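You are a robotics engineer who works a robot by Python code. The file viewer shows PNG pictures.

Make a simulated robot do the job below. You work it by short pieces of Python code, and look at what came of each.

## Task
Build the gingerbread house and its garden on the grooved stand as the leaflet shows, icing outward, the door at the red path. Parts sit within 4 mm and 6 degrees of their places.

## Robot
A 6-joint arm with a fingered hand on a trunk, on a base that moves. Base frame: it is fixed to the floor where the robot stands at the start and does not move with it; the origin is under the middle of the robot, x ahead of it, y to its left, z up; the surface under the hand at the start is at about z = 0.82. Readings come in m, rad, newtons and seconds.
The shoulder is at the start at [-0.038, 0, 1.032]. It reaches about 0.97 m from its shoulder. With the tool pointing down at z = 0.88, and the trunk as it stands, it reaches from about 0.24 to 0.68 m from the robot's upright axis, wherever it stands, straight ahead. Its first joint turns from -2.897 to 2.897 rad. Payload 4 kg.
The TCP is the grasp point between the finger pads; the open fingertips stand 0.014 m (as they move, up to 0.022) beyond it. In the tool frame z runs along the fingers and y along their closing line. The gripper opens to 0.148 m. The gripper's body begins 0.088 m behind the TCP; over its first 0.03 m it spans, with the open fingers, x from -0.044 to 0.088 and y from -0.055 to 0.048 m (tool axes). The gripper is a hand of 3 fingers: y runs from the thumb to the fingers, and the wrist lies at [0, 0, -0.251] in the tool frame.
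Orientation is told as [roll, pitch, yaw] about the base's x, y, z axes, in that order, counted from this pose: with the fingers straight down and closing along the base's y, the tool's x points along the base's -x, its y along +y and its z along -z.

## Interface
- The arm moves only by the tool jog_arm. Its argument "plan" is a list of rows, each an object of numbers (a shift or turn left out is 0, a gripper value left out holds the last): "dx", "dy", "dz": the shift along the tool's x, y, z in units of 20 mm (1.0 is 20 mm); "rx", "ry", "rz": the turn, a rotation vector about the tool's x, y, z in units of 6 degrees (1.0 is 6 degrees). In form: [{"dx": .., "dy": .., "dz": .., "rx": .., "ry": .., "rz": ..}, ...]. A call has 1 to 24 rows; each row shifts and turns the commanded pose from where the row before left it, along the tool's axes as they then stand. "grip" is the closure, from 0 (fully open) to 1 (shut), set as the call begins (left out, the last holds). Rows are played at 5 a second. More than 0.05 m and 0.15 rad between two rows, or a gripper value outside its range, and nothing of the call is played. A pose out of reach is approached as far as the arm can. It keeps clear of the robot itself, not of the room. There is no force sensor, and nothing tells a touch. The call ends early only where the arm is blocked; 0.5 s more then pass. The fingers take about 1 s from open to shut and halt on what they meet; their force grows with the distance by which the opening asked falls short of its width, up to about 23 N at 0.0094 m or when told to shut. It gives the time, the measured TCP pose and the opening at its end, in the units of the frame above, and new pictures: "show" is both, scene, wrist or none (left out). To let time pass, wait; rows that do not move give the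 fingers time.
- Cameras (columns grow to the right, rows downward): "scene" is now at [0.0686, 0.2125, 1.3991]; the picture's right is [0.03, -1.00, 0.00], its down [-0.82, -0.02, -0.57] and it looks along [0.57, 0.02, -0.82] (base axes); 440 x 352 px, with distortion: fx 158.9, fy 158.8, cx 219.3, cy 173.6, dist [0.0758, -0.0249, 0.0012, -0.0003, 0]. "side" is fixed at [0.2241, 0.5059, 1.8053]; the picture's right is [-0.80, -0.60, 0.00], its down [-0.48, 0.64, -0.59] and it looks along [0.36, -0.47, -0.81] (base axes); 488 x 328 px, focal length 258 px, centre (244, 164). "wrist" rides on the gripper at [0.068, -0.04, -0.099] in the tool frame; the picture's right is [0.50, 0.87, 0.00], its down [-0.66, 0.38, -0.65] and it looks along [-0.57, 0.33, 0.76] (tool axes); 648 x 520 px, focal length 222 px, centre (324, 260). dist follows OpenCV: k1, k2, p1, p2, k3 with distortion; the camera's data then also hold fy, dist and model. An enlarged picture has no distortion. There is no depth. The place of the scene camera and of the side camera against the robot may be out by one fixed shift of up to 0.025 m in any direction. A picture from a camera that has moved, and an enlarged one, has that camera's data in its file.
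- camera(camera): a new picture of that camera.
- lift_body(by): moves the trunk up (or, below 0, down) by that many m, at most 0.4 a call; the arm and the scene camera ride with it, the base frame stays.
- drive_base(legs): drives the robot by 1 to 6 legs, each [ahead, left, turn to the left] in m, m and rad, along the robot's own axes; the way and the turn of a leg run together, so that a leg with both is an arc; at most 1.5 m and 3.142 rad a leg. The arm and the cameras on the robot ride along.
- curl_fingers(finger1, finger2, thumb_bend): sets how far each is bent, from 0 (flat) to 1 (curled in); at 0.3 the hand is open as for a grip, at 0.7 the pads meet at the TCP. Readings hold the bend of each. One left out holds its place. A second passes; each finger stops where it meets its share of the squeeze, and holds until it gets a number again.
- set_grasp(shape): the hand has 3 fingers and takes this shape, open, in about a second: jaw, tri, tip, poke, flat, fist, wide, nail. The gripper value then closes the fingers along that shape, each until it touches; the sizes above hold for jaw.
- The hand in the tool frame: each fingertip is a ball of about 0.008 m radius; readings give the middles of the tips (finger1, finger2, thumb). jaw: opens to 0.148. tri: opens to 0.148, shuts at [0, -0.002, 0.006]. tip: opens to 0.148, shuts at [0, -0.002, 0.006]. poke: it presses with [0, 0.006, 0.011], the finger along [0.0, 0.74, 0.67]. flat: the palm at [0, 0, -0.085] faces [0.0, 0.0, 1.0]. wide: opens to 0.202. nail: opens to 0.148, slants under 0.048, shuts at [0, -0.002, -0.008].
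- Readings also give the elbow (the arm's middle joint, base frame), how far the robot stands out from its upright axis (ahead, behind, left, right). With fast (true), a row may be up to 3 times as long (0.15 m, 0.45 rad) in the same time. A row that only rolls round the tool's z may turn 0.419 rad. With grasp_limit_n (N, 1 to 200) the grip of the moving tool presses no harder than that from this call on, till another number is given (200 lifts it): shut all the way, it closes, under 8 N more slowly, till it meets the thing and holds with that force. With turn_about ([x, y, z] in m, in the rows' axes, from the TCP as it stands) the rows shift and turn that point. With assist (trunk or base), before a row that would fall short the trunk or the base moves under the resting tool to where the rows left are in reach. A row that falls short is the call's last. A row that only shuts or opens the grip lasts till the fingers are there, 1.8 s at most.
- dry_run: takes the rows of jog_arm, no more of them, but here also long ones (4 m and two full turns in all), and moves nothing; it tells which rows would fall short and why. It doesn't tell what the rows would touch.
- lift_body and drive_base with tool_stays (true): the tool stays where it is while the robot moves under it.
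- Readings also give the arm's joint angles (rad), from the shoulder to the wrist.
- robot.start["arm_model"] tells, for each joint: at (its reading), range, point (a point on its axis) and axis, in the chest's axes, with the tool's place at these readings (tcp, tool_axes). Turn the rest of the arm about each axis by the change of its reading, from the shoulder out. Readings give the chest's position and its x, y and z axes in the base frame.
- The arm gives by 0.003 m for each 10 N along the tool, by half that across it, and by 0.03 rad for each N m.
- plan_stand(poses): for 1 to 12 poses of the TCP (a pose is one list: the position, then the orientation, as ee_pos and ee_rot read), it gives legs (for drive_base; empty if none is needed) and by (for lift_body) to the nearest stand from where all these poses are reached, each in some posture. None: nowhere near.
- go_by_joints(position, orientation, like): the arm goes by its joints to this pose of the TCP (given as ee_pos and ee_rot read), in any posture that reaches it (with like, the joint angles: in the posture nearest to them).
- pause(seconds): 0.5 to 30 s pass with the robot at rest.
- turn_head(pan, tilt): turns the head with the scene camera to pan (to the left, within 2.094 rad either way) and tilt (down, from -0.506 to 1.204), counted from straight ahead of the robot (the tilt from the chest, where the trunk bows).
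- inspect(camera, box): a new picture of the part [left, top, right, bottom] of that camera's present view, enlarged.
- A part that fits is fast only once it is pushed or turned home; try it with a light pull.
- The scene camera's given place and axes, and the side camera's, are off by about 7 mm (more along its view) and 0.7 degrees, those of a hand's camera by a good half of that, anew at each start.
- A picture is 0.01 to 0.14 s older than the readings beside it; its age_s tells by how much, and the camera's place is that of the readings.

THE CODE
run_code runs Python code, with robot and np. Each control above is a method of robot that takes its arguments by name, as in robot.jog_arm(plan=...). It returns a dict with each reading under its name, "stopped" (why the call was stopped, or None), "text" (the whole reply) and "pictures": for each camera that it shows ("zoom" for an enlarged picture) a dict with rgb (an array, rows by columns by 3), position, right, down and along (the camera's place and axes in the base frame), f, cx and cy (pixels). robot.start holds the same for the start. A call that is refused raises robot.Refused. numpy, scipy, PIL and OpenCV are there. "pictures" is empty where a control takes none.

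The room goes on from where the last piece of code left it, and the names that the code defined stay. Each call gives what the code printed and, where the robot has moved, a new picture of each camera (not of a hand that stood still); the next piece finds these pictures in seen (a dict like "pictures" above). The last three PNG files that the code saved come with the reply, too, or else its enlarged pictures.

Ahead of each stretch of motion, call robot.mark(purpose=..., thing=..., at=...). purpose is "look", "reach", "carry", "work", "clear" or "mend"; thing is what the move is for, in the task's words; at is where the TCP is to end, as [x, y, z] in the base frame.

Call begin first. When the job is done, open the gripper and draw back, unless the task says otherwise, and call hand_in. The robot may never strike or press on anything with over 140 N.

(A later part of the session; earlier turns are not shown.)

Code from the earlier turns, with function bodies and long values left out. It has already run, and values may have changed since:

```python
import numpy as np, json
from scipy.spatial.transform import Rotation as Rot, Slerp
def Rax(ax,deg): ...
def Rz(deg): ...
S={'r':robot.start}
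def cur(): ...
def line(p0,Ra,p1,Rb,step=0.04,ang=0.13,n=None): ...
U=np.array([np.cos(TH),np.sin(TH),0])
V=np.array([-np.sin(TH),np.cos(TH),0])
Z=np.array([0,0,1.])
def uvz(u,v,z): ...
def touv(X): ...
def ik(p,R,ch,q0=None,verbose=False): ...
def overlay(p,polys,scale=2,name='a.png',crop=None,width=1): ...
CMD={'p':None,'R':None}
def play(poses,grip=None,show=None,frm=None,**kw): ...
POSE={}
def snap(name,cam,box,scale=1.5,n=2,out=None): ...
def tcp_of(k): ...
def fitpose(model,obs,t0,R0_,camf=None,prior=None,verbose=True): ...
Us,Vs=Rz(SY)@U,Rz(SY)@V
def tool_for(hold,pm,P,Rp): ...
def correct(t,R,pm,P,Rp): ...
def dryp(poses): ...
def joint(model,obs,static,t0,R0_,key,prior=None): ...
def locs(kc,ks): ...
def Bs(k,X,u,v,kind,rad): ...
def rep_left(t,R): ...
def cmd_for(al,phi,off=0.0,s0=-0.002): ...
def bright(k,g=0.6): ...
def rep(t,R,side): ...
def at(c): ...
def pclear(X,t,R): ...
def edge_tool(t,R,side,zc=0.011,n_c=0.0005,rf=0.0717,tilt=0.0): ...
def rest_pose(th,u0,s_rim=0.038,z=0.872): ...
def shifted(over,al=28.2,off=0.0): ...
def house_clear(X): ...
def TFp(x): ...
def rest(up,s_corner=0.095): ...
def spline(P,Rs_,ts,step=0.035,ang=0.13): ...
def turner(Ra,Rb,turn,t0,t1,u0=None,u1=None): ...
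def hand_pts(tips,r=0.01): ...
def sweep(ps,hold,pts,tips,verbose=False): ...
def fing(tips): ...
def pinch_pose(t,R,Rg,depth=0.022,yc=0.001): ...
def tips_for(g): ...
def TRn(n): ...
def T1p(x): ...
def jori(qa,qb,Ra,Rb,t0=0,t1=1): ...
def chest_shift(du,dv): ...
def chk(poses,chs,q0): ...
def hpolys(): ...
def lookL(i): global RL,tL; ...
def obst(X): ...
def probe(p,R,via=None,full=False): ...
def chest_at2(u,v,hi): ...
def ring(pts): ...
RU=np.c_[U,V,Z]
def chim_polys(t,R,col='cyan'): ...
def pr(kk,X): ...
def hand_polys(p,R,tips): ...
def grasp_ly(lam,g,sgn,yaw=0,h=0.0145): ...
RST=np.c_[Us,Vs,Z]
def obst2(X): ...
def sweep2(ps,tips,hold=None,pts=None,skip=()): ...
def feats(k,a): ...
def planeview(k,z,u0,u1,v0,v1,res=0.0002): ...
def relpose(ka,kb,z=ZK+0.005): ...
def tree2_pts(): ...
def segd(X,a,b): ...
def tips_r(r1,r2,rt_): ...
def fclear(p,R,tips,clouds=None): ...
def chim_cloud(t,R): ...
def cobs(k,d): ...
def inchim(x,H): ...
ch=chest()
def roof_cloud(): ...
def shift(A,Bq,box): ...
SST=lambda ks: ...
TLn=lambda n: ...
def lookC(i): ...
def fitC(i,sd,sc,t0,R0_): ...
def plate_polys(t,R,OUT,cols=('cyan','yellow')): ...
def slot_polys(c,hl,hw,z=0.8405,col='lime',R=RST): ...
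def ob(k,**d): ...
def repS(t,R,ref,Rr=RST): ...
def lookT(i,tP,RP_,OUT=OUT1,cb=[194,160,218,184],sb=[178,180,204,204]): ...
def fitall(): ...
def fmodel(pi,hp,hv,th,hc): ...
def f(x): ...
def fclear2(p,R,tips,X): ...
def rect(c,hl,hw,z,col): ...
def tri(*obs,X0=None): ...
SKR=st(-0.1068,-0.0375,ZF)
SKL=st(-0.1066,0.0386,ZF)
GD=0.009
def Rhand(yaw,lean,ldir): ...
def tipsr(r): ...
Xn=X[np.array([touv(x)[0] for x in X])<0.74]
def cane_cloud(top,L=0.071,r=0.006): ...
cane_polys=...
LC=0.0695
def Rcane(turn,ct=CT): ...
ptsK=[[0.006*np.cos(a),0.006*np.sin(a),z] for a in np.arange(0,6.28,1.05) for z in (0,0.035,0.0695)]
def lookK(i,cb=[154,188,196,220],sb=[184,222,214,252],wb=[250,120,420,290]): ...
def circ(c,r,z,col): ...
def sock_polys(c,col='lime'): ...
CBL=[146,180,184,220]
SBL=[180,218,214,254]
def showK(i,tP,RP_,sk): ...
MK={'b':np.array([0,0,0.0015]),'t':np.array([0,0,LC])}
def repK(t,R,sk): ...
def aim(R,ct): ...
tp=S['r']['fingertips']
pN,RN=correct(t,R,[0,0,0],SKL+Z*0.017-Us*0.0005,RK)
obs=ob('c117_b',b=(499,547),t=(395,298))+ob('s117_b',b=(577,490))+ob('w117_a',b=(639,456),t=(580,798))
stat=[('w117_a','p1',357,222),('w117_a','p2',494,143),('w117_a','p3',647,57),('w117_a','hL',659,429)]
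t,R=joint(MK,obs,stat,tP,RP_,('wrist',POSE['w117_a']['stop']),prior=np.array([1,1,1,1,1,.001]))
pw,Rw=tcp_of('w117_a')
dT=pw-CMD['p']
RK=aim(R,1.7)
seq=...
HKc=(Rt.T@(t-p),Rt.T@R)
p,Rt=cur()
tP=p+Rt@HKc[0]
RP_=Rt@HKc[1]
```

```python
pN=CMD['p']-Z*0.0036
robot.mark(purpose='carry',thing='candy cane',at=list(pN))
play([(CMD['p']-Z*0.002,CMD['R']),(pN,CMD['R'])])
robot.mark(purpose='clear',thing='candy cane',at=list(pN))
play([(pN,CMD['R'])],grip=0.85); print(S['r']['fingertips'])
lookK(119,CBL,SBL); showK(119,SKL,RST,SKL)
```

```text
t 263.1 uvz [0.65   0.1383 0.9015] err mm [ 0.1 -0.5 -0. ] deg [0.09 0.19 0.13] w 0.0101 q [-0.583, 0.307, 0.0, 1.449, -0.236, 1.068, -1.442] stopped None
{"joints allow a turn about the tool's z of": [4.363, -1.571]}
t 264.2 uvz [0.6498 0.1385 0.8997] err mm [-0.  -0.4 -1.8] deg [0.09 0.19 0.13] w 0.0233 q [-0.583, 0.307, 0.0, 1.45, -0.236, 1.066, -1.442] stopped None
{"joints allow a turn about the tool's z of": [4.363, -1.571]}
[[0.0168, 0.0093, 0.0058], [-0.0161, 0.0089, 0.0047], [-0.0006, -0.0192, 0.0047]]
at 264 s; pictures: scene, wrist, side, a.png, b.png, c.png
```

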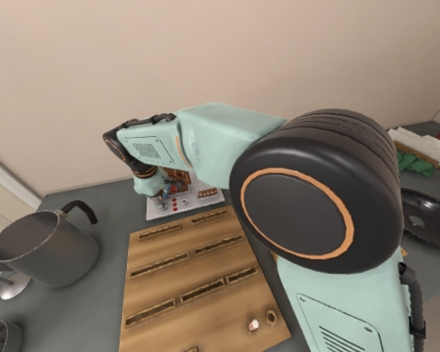

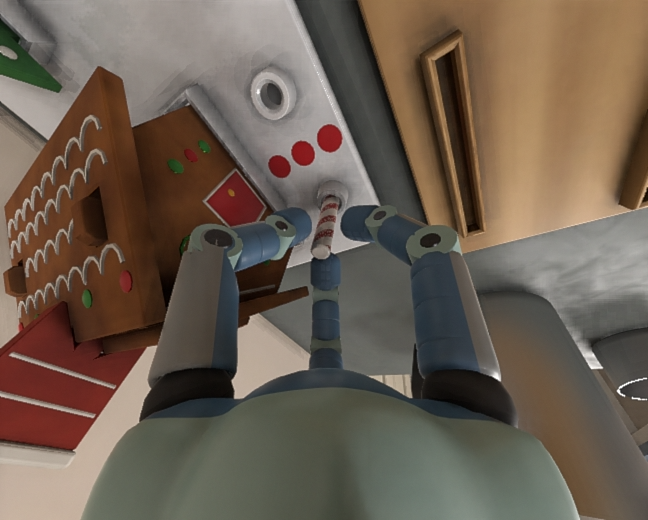

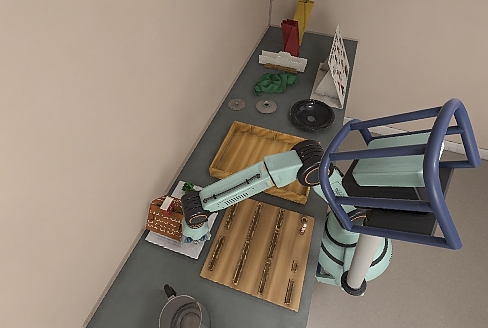

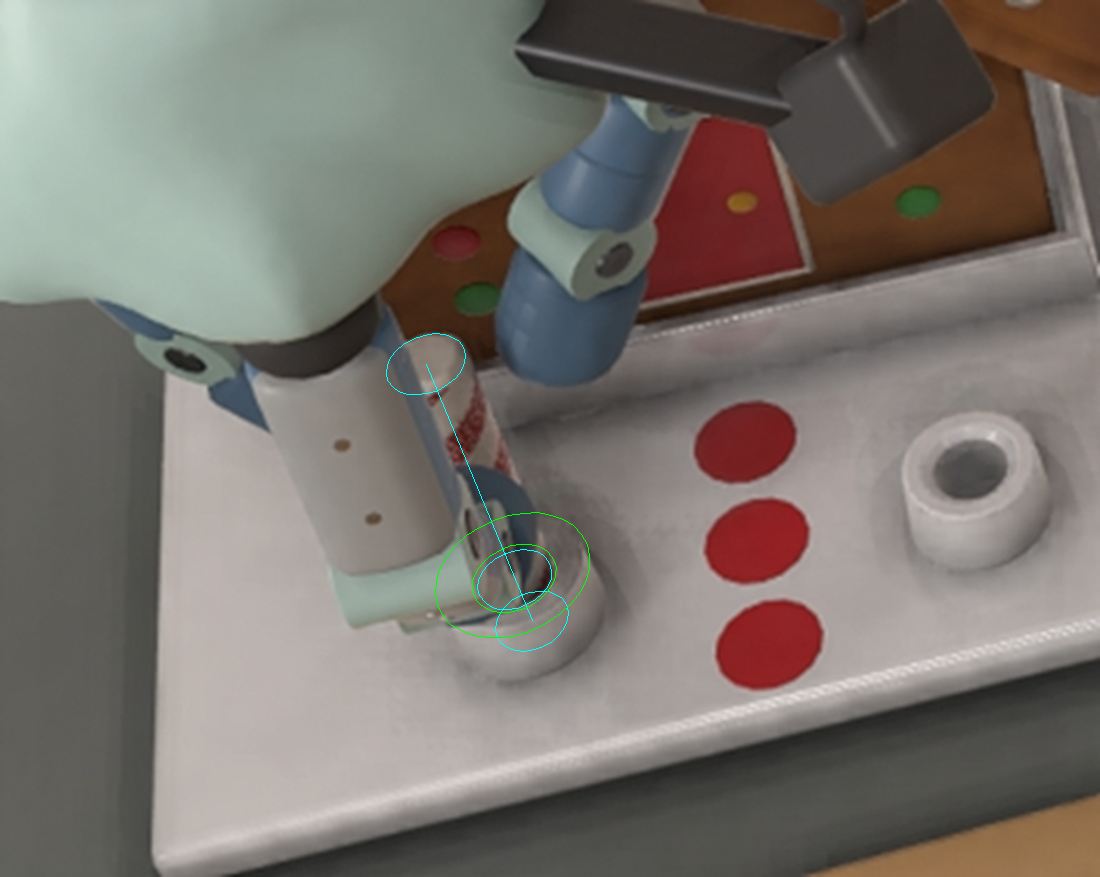

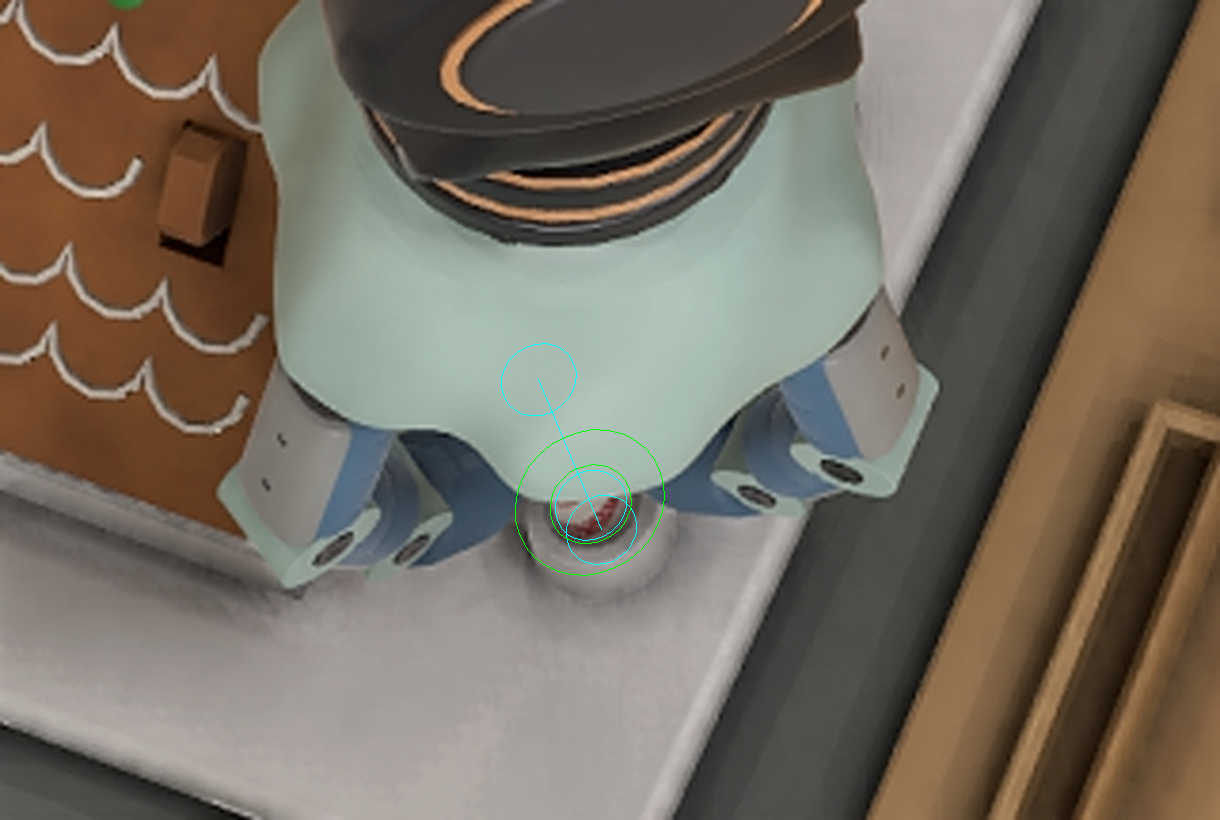

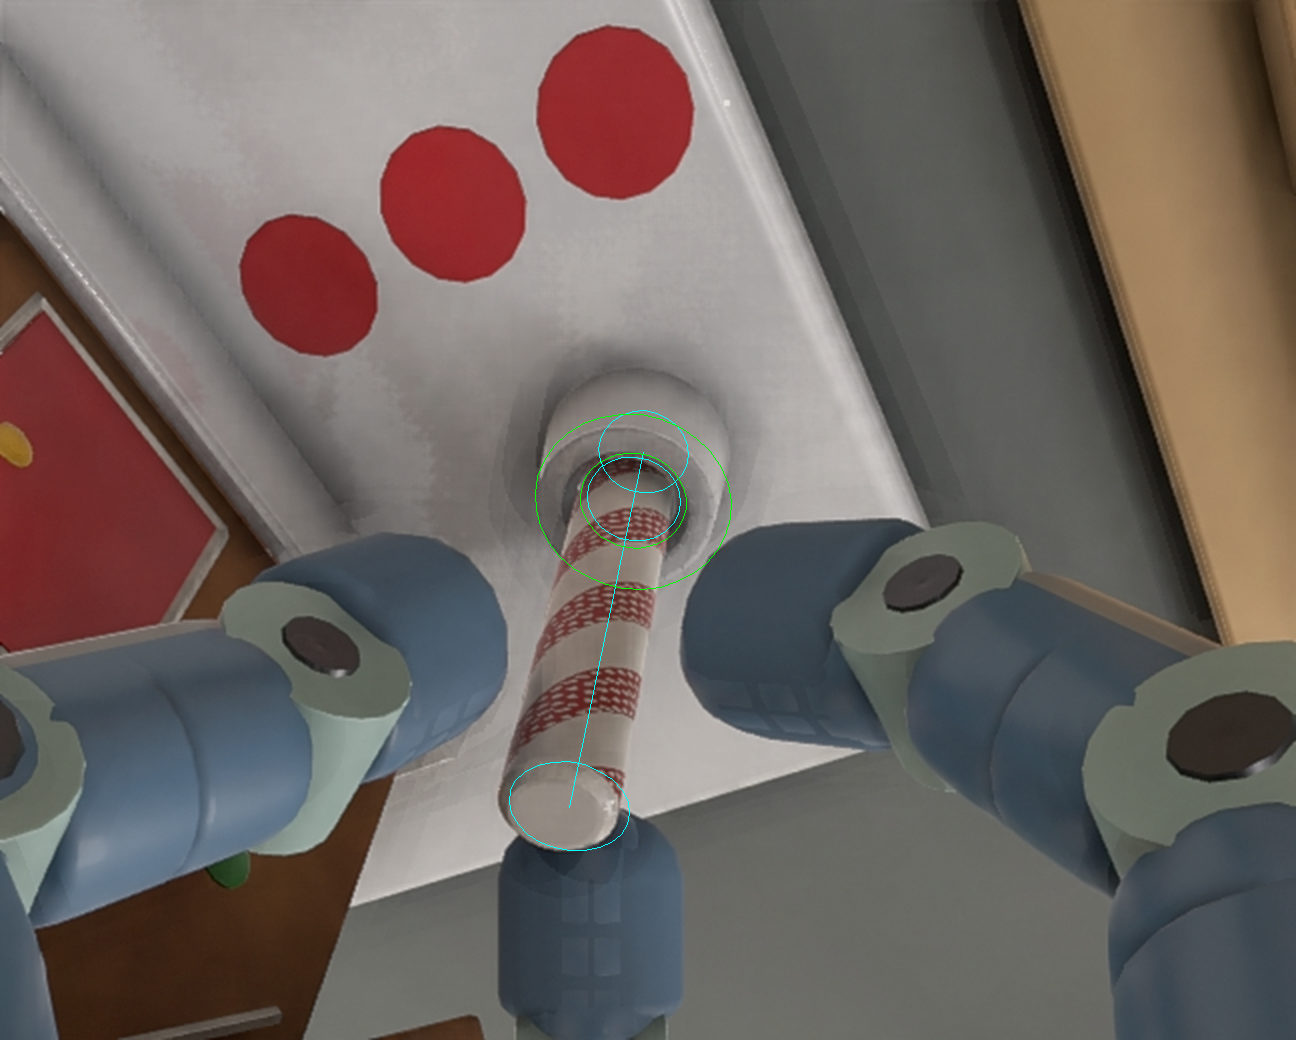

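```python
CK1=cane_cloud(SKL+Z*0.0705)
p0,R0c=CMD['p'],CMD['R']; tp=S['r']['fingertips']; dT=uvz(0,0.0002,-0.002)
up=[(p0+Z*h-Us*du,R0c) for h,du in ((0.006,0.0),(0.013,0.0015),(0.021,0.005),(0.030,0.012))]
for p_,R_ in up: print(fclear2(p_+dT,R_,tp,Xn),fclear2(p_+dT,R_,tp,CK1))
for yaw in (110,115,120,125):
    Rr=Rax(np.cross(Z,-U),1.5)@Rhand(yaw,9.5,yaw+60)
    print(yaw,[min(fclear2(SKR+Z*(h+LC-0.0085)-U*0.0016-Rr@np.array([0,0,0.0125]),Rr,tipsr(r_),Xn)) for h,r_ in ((0.025,.0125),(0.017,.0125),(0.002,.0125),(0.001,.019),(0.013,.019))])
KL=uvz(0.2745,-0.0297,0.8935)
LD=75; Rk=Rhand(LD-60,13.5,LD); pk=KL-Z*GD-Rk@np.array([0,0,0.0125]); pHv=pk+Z*0.04
P=[up[-1][0],uvz(0.60,0.128,0.947),uvz(0.48,0.07,0.957),uvz(0.36,0.005,0.957),uvz(0.293,-0.023,0.947),pHv]
ps=up+spline(P,turner(R0c,Rk,-105,0.12,0.92),None,0.04,0.135)
d=dryp(ps+[(pk,Rk)]); print(len(ps),d[:200],sweep2(ps[3:],tips_for(0.8),skip=('caneR',)),ik(pk,Rk,ch)[0].round(2))
print([min(fclear2(p_,R_,tips_for(0.8),Xn)+fclear2(p_,R_,tips_for(0.8),CK1)) for p_,R_ in ps[3:8]])
```

```text
[48.6, 7.2, 4.9] [7.6, 2.0, 4.4]
[48.7, 10.5, 5.1] [9.1, 2.7, 5.0]
[51.2, 16.4, 8.9] [13.8, 6.8, 8.3]
[57.4, 25.5, 15.8] [23.8, 14.4, 15.3]
110 [1.6, 1.3, 4.7, 3.5, -0.6]
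115 [4.6, 4.7, 8.1, 5.8, 2.5]
120 [8.0, 8.0, 11.4, 8.5, 6.0]
125 [11.4, 11.4, 10.0, 7.3, 9.8]
20 every row is in reach
 {'house': 17.5, 'caneL': 20.3} [-1.   -0.47  0.    2.48 -0.27  1.26  0.86]
[15.2, 40.2, 59.7, 77.2, 93.3]
at 264 s; pictures: scene, wrist, side
```

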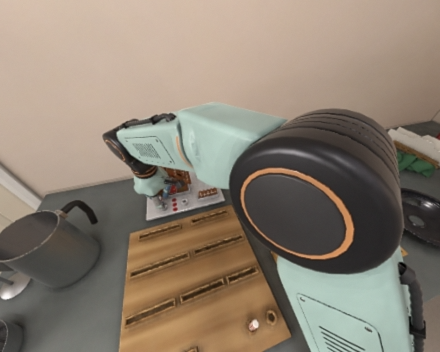

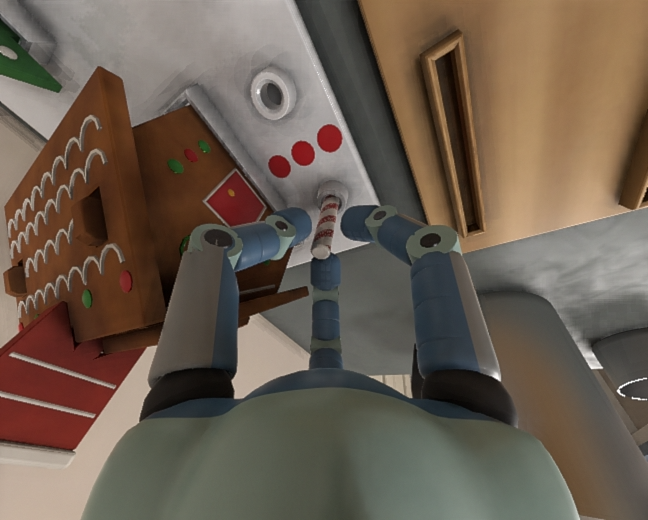

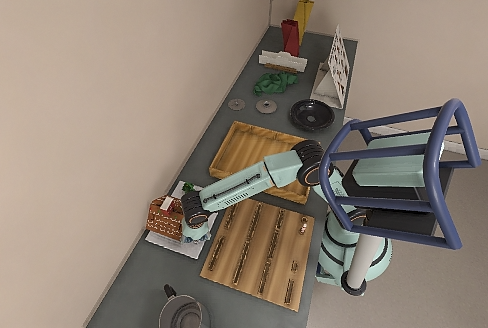

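```python
ps=[(p_+Vs*0.0008,R_) for p_,R_ in ps[:4]]+ps[4:]
robot.mark(purpose='clear',thing='candy cane',at=list(ps[3][0]))
play(ps[:4])
robot.mark(purpose='reach',thing='second candy cane',at=list(ps[-1][0]))
play(ps[4:],grip=0.8)
snap('w120_a','wrist',[250,120,420,290],2); overlay(bright('w120_a',0.7),cane_polys(KL,L=0.07),2,'b.png')
snap('c120_a','scene',[140,135,230,225],2,out='a')
```

```text
t 265.5 uvz [0.6388 0.1412 0.9295] err mm [ 1.   1.3 -2. ] deg [0.09 0.19 0.13] w 0.0233 q [-0.606, 0.264, 0.0, 1.436, -0.236, 1.127, -1.433] stopped None
{"joints allow a turn about the tool's z of": [4.363, -1.571]}
t 269.1 uvz [ 0.2755 -0.0246  0.9364] err mm [ 0.2  2.3 -0.3] deg [-0.26  0.19 -0.13] w 0.0298 q [-1.037, -0.515, 0.0, 2.388, -0.26, 1.398, 0.857] stopped None
{"joints allow a turn about the tool's z of": [2.094, -3.84]}
at 269 s; pictures: scene, wrist, side, b.png, a.png
```

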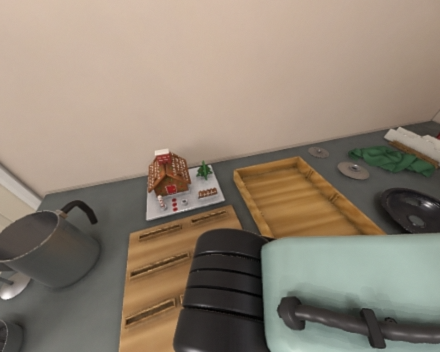

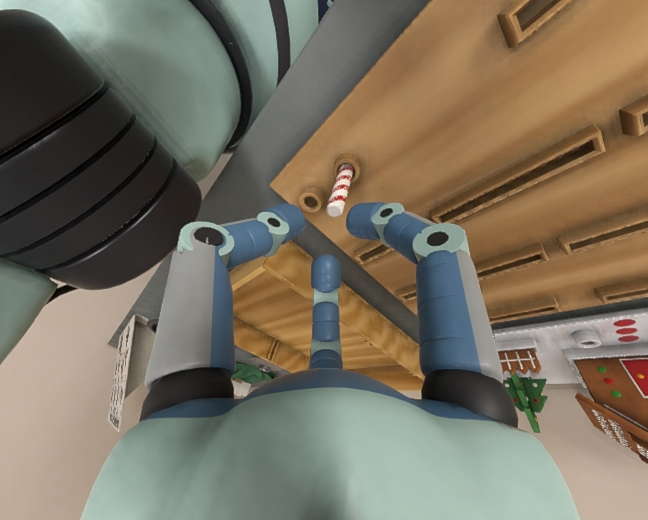

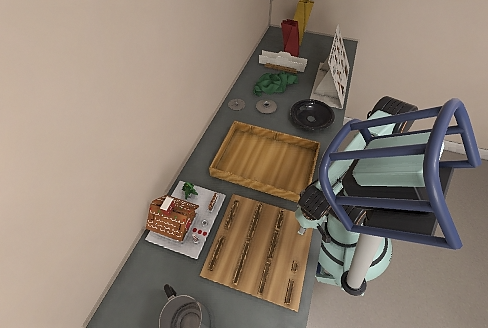

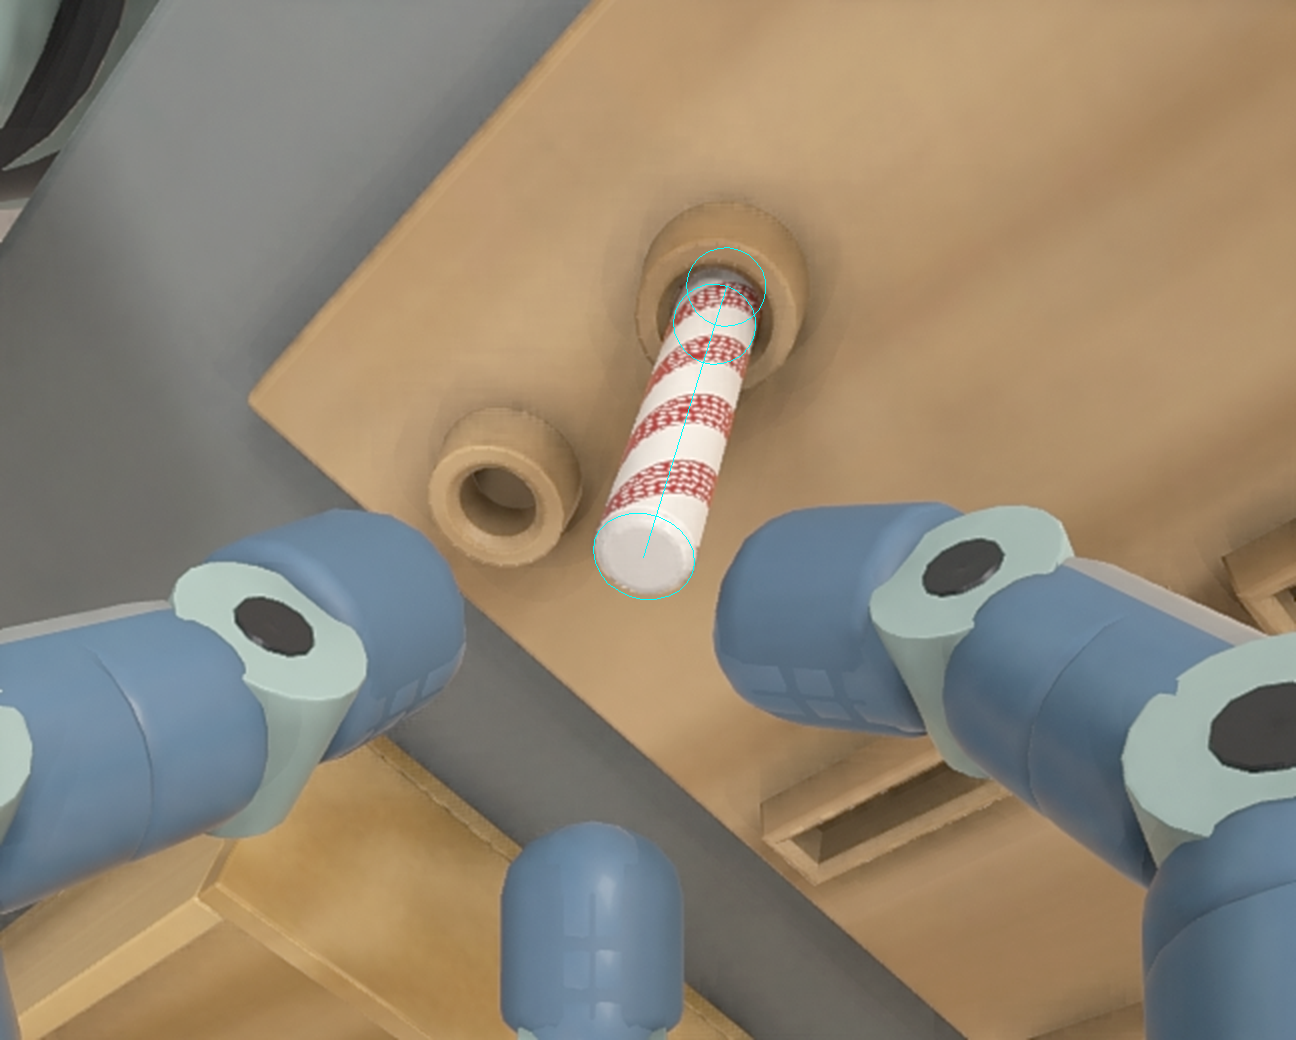

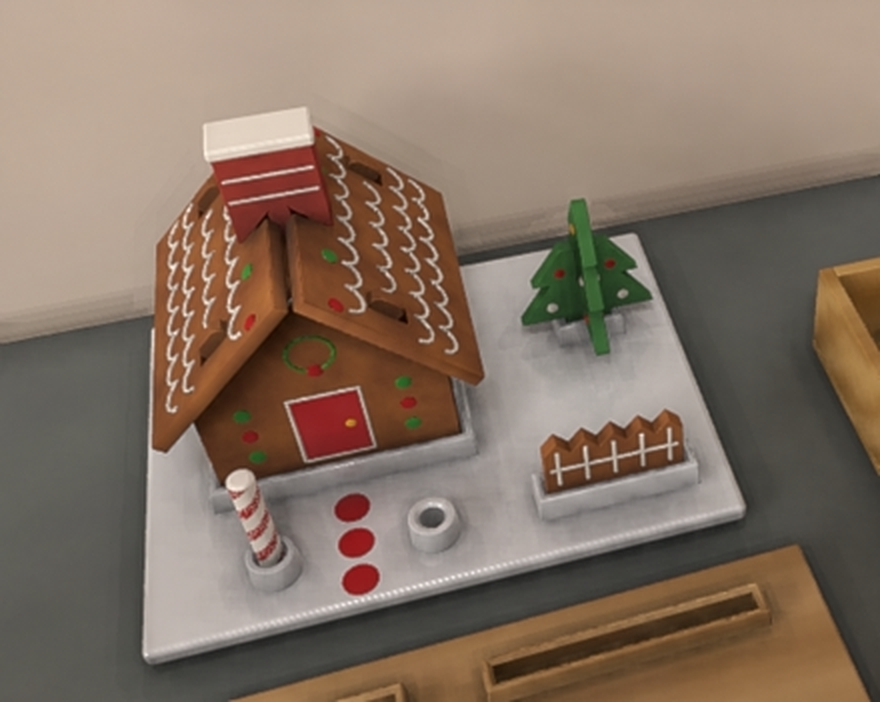

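```python
pB=pk-V*0.0016+Z*0.0008
robot.mark(purpose='reach',thing='second candy cane',at=list(pB))
p0=CMD['p']; d=pB-p0
ps=[(p0+d*np.array([1,1,0])*min(1,2.4*s)+Z*d[2]*s,Rk) for s in (0.2,0.42,0.64,0.84,0.96,1.0)]
play(ps)
snap('w121_a','wrist',[250,140,420,310],2); overlay(bright('w121_a',0.7),cane_polys(KL,L=0.07),2,'b.png')
p,Rt=cur(); print('grip point in tool',(Rt.T@(KL-Z*GD-p)*1000).round(1))
```

```text
t 270.6 uvz [ 0.2745 -0.0281  0.8971] err mm [-0.8  0.4 -0.4] deg [-0.3   0.35 -0.11] w 0.0298 q [-0.995, -0.471, 0.0, 2.477, -0.271, 1.26, 0.853] stopped None
{"joints allow a turn about the tool's z of": [2.094, -3.84]}
grip point in tool [ 1.1  1.2 12.6]
at 271 s; pictures: scene, wrist, side, b.png
```

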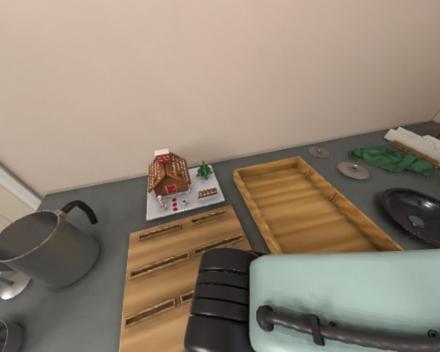

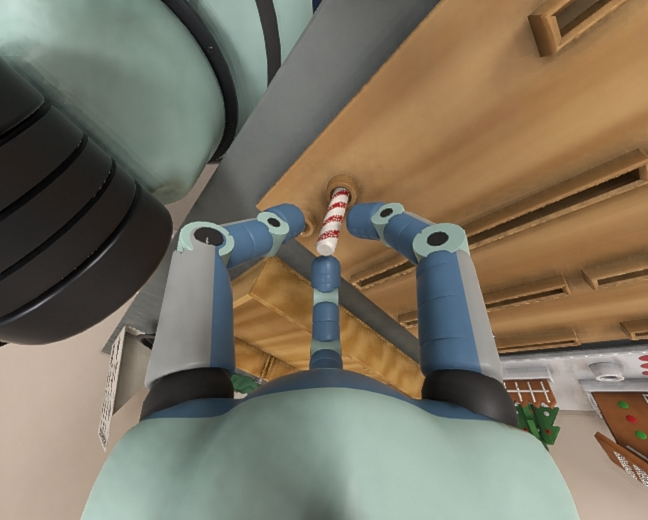

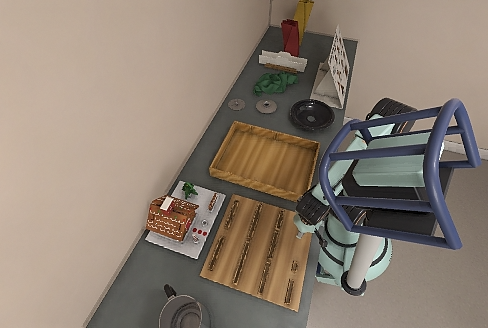

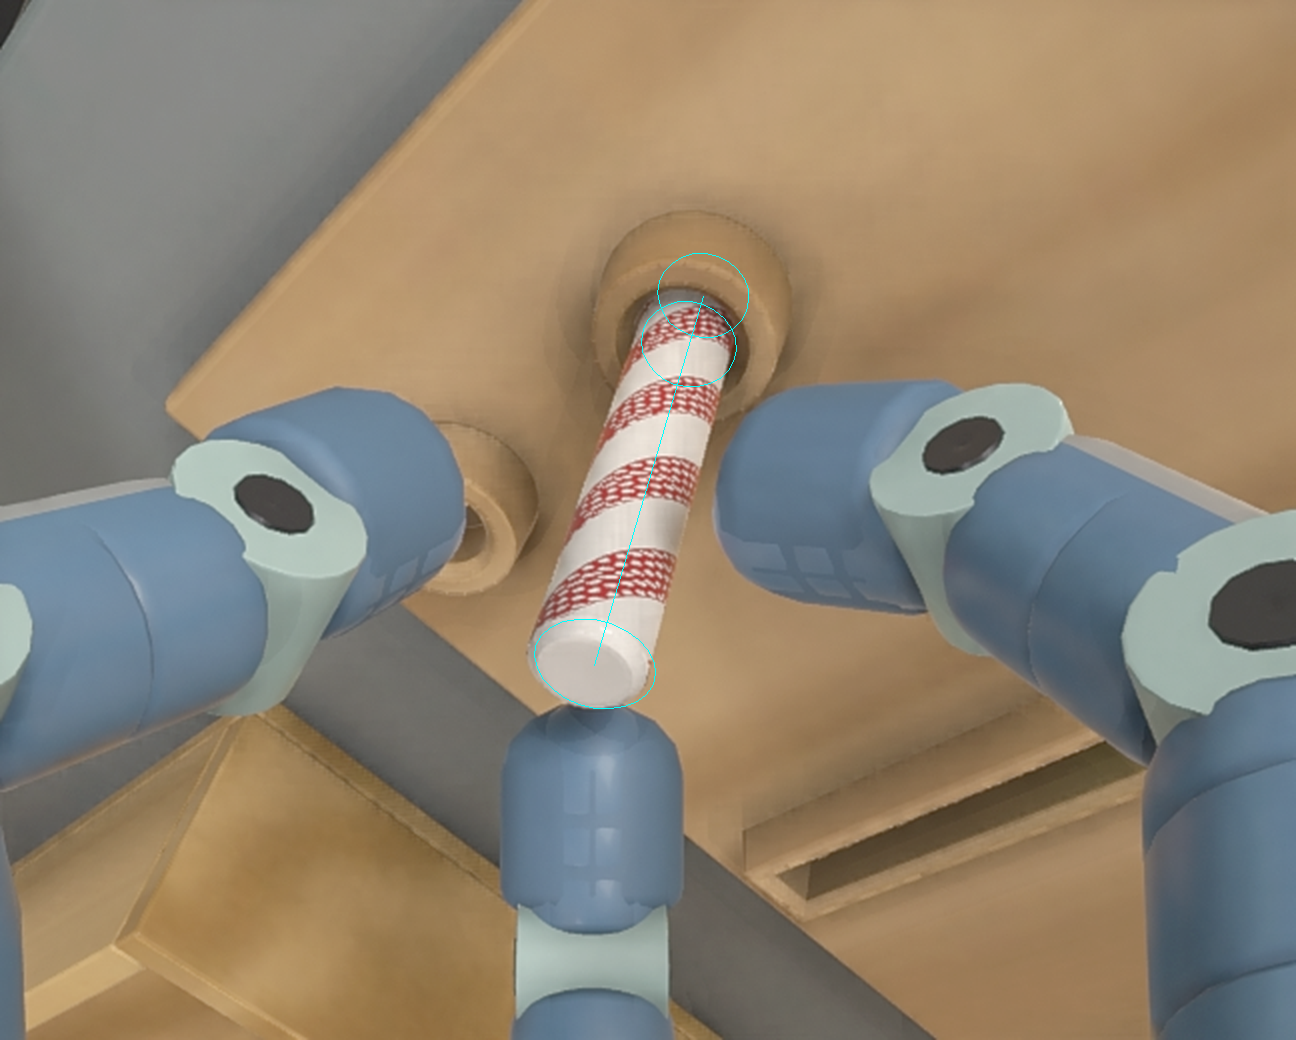

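```python
robot.mark(purpose='reach',thing='second candy cane',at=list(CMD['p']))
play([(CMD['p'],CMD['R'])],grip=1.0,grasp_limit_n=6)
print(S['r']['fingertips'])
snap('w122_a','wrist',[250,140,420,310],2); overlay(bright('w122_a',0.7),cane_polys(KL,L=0.07),2,'a.png')
p,Rt=cur(); HK=(Rt.T@(KL-Z*LC-p),Rt.T@RU)
if 0.007<S['r']['gripper_width']<0.014:
    p0,R0c=CMD['p'],CMD['R']
    robot.mark(purpose='carry',thing='second candy cane',at=list(p0+Z*0.032))
    play([(p0+Z*h,R0c) for h in (0.005,0.012,0.021,0.032)])
    p,Rt=cur()
    snap('w123_a','wrist',[250,140,420,310],2); overlay(bright('w123_a',0.7),cane_polys(p+Rt@HK[0]+Z*LC,L=LC),2,'b.png')
```

```text
t 272.1 uvz [ 0.2745 -0.028   0.8972] err mm [-0.8  0.5 -0.3] deg [-0.3   0.35 -0.11] w 0.0081 q [-0.995, -0.471, 0.0, 2.477, -0.271, 1.26, 0.853] stopped None
{"joints allow a turn about the tool's z of": [2.094, -3.84]}
[[0.0098, 0.006, 0.0064], [-0.0083, 0.0047, 0.0051], [0.0004, -0.0134, 0.006]]
t 273.4 uvz [ 0.2749 -0.0291  0.9296] err mm [-0.4 -0.6  0.1] deg [-0.2   0.21 -0.02] w 0.0082 q [-1.026, -0.513, 0.0, 2.407, -0.26, 1.374, 0.852] stopped None
{"joints allow a turn about the tool's z of": [2.094, -3.84]}
at 273 s; pictures: scene, wrist, side, a.png, b.png
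```

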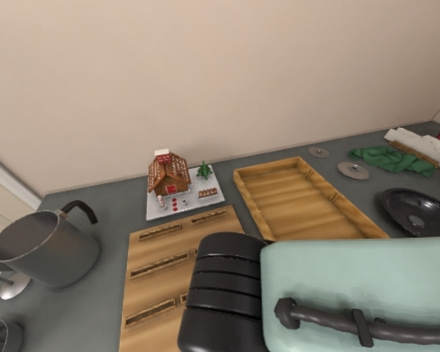

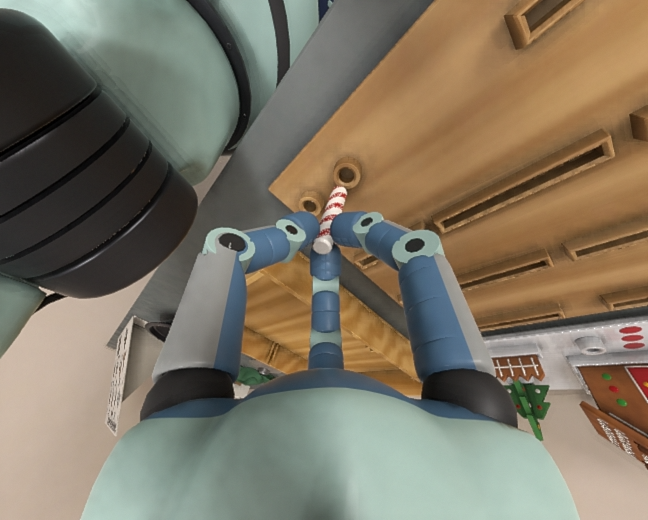

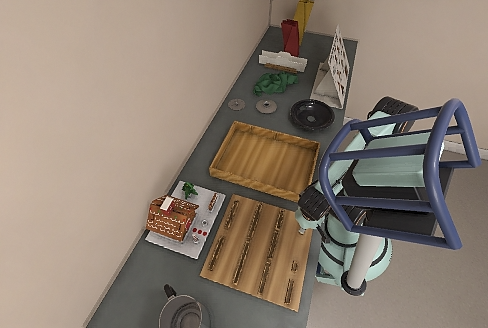

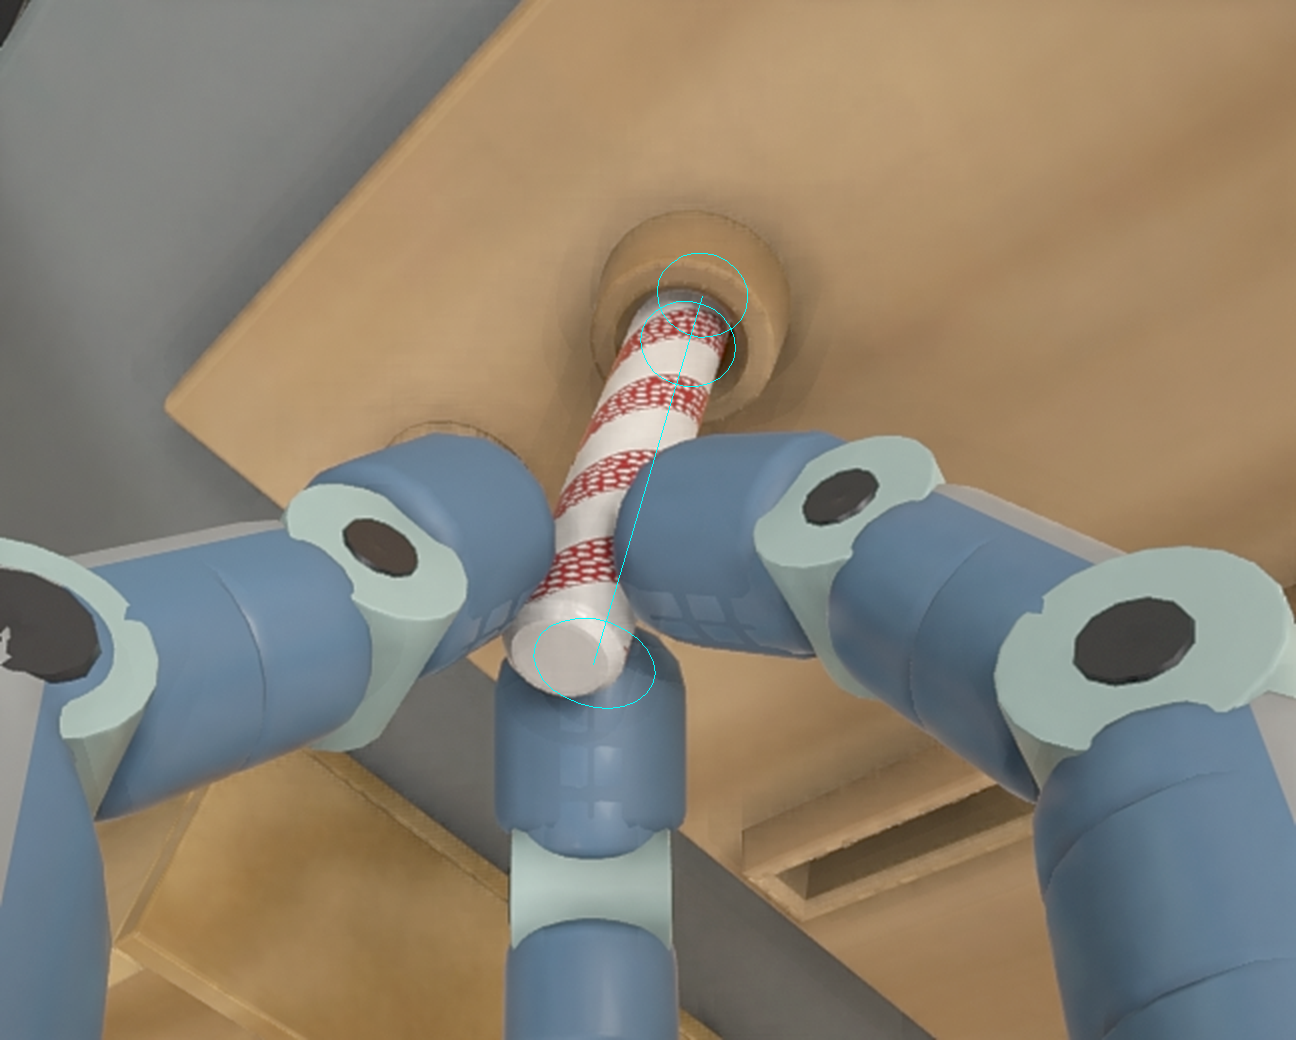

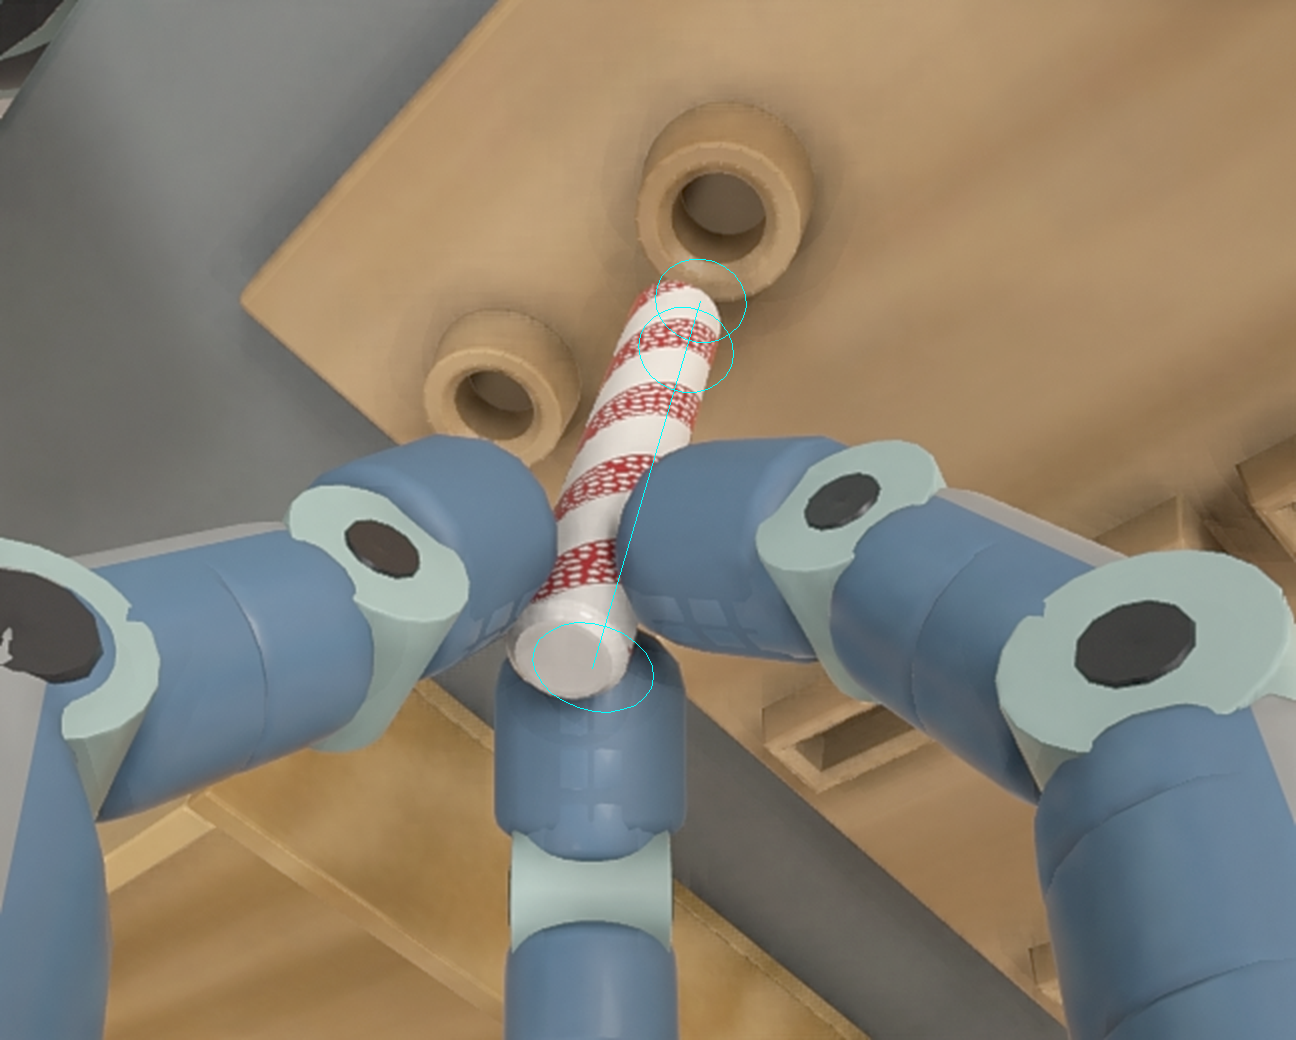

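```python
p,Rt=cur()
t,R=fitpose(MK,ob('w123_a',t=(567,657),b=(677,324)),p+Rt@HK[0],RU,prior=[.003,.003,.0003,.04,.04,.001],verbose=False)
pw,Rw=tcp_of('w123_a'); HK=(Rw.T@(t-pw),Rw.T@R); print((HK[0]*1000).round(1),np.degrees(R[:,2]@RU)[:2].round(1))
Rp_=aim(Rz(108)@R,-0.5)
pH,RH=tool_for(HK,[0,0,0],SKR+Z*0.027-Us*0.006,Rp_)
print('hand lean',np.degrees(-RH[:,2]@RU)[:2].round(1),'yaw',round(np.degrees(np.arctan2(RH[:,1]@V,RH[:,1]@U)),1))
p0,R0c=CMD['p'],CMD['R']; tp=S['r']['fingertips']
P=[p0,uvz(0.30,-0.025,0.944),uvz(0.42,0.005,0.95),uvz(0.54,0.043,0.946),uvz(0.61,0.06,0.936),pH]
ps=spline(P,turner(R0c,RH,108,0.04,0.86),None,0.034,0.135)
ps=ps[:-1]+[(ps[-2][0]+(ps[-1][0]-ps[-2][0])*0.65,ps[-1][1]),ps[-1]]
d=dryp(ps); sw=sweep2(ps,tp,HK,ptsK,skip=('caneR','caneL')); print(len(ps),d[:200],sw)
cl=[min(fclear2(p_,R_,tp,Xn)+fclear2(p_,R_,tp,CK1)) for p_,R_ in ps[-4:]]; print(cl)
if 'every row' in d and min(cl)>9 and min(sw.values())>9:
    robot.mark(purpose='carry',thing='second candy cane',at=list(pH))
    play(ps); print(S['r']['fingertips'])
    p,Rt=cur(); tP=p+Rt@HK[0]; RP_=Rt@HK[1]
    CBR=[164,178,202,218]; SBR=[188,204,222,240]
    lookK(124,CBR,SBR); showK(124,tP,RP_,SKR)
```

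```text
[ 9.4  7.9 71.9] [-2.1  2.2]
hand lean [-11.7   2. ] yaw 122.8
18 every row is in reach
 {'house': 19.4, 'low': 30.5, 'sock': 36.8, 'rim3': 46.5}
[73.3, 46.8, 26.9, 16.1]
t 277.4 uvz [0.6427 0.0653 0.9257] err mm [-1.5  0.1 -1.3] deg [ 0.08  0.1  -0.09] w 0.0081 q [-0.49, 0.162, 0.0, 1.593, -0.265, 1.035, -1.569] stopped None
{"joints allow a turn about the tool's z of": [4.538, -1.396]}
[[0.0098, 0.006, 0.0064], [-0.0083, 0.0047, 0.0051], [0.0004, -0.0134, 0.006]]
at 277 s; pictures: scene, wrist, side, a.png, b.png, c.png
```

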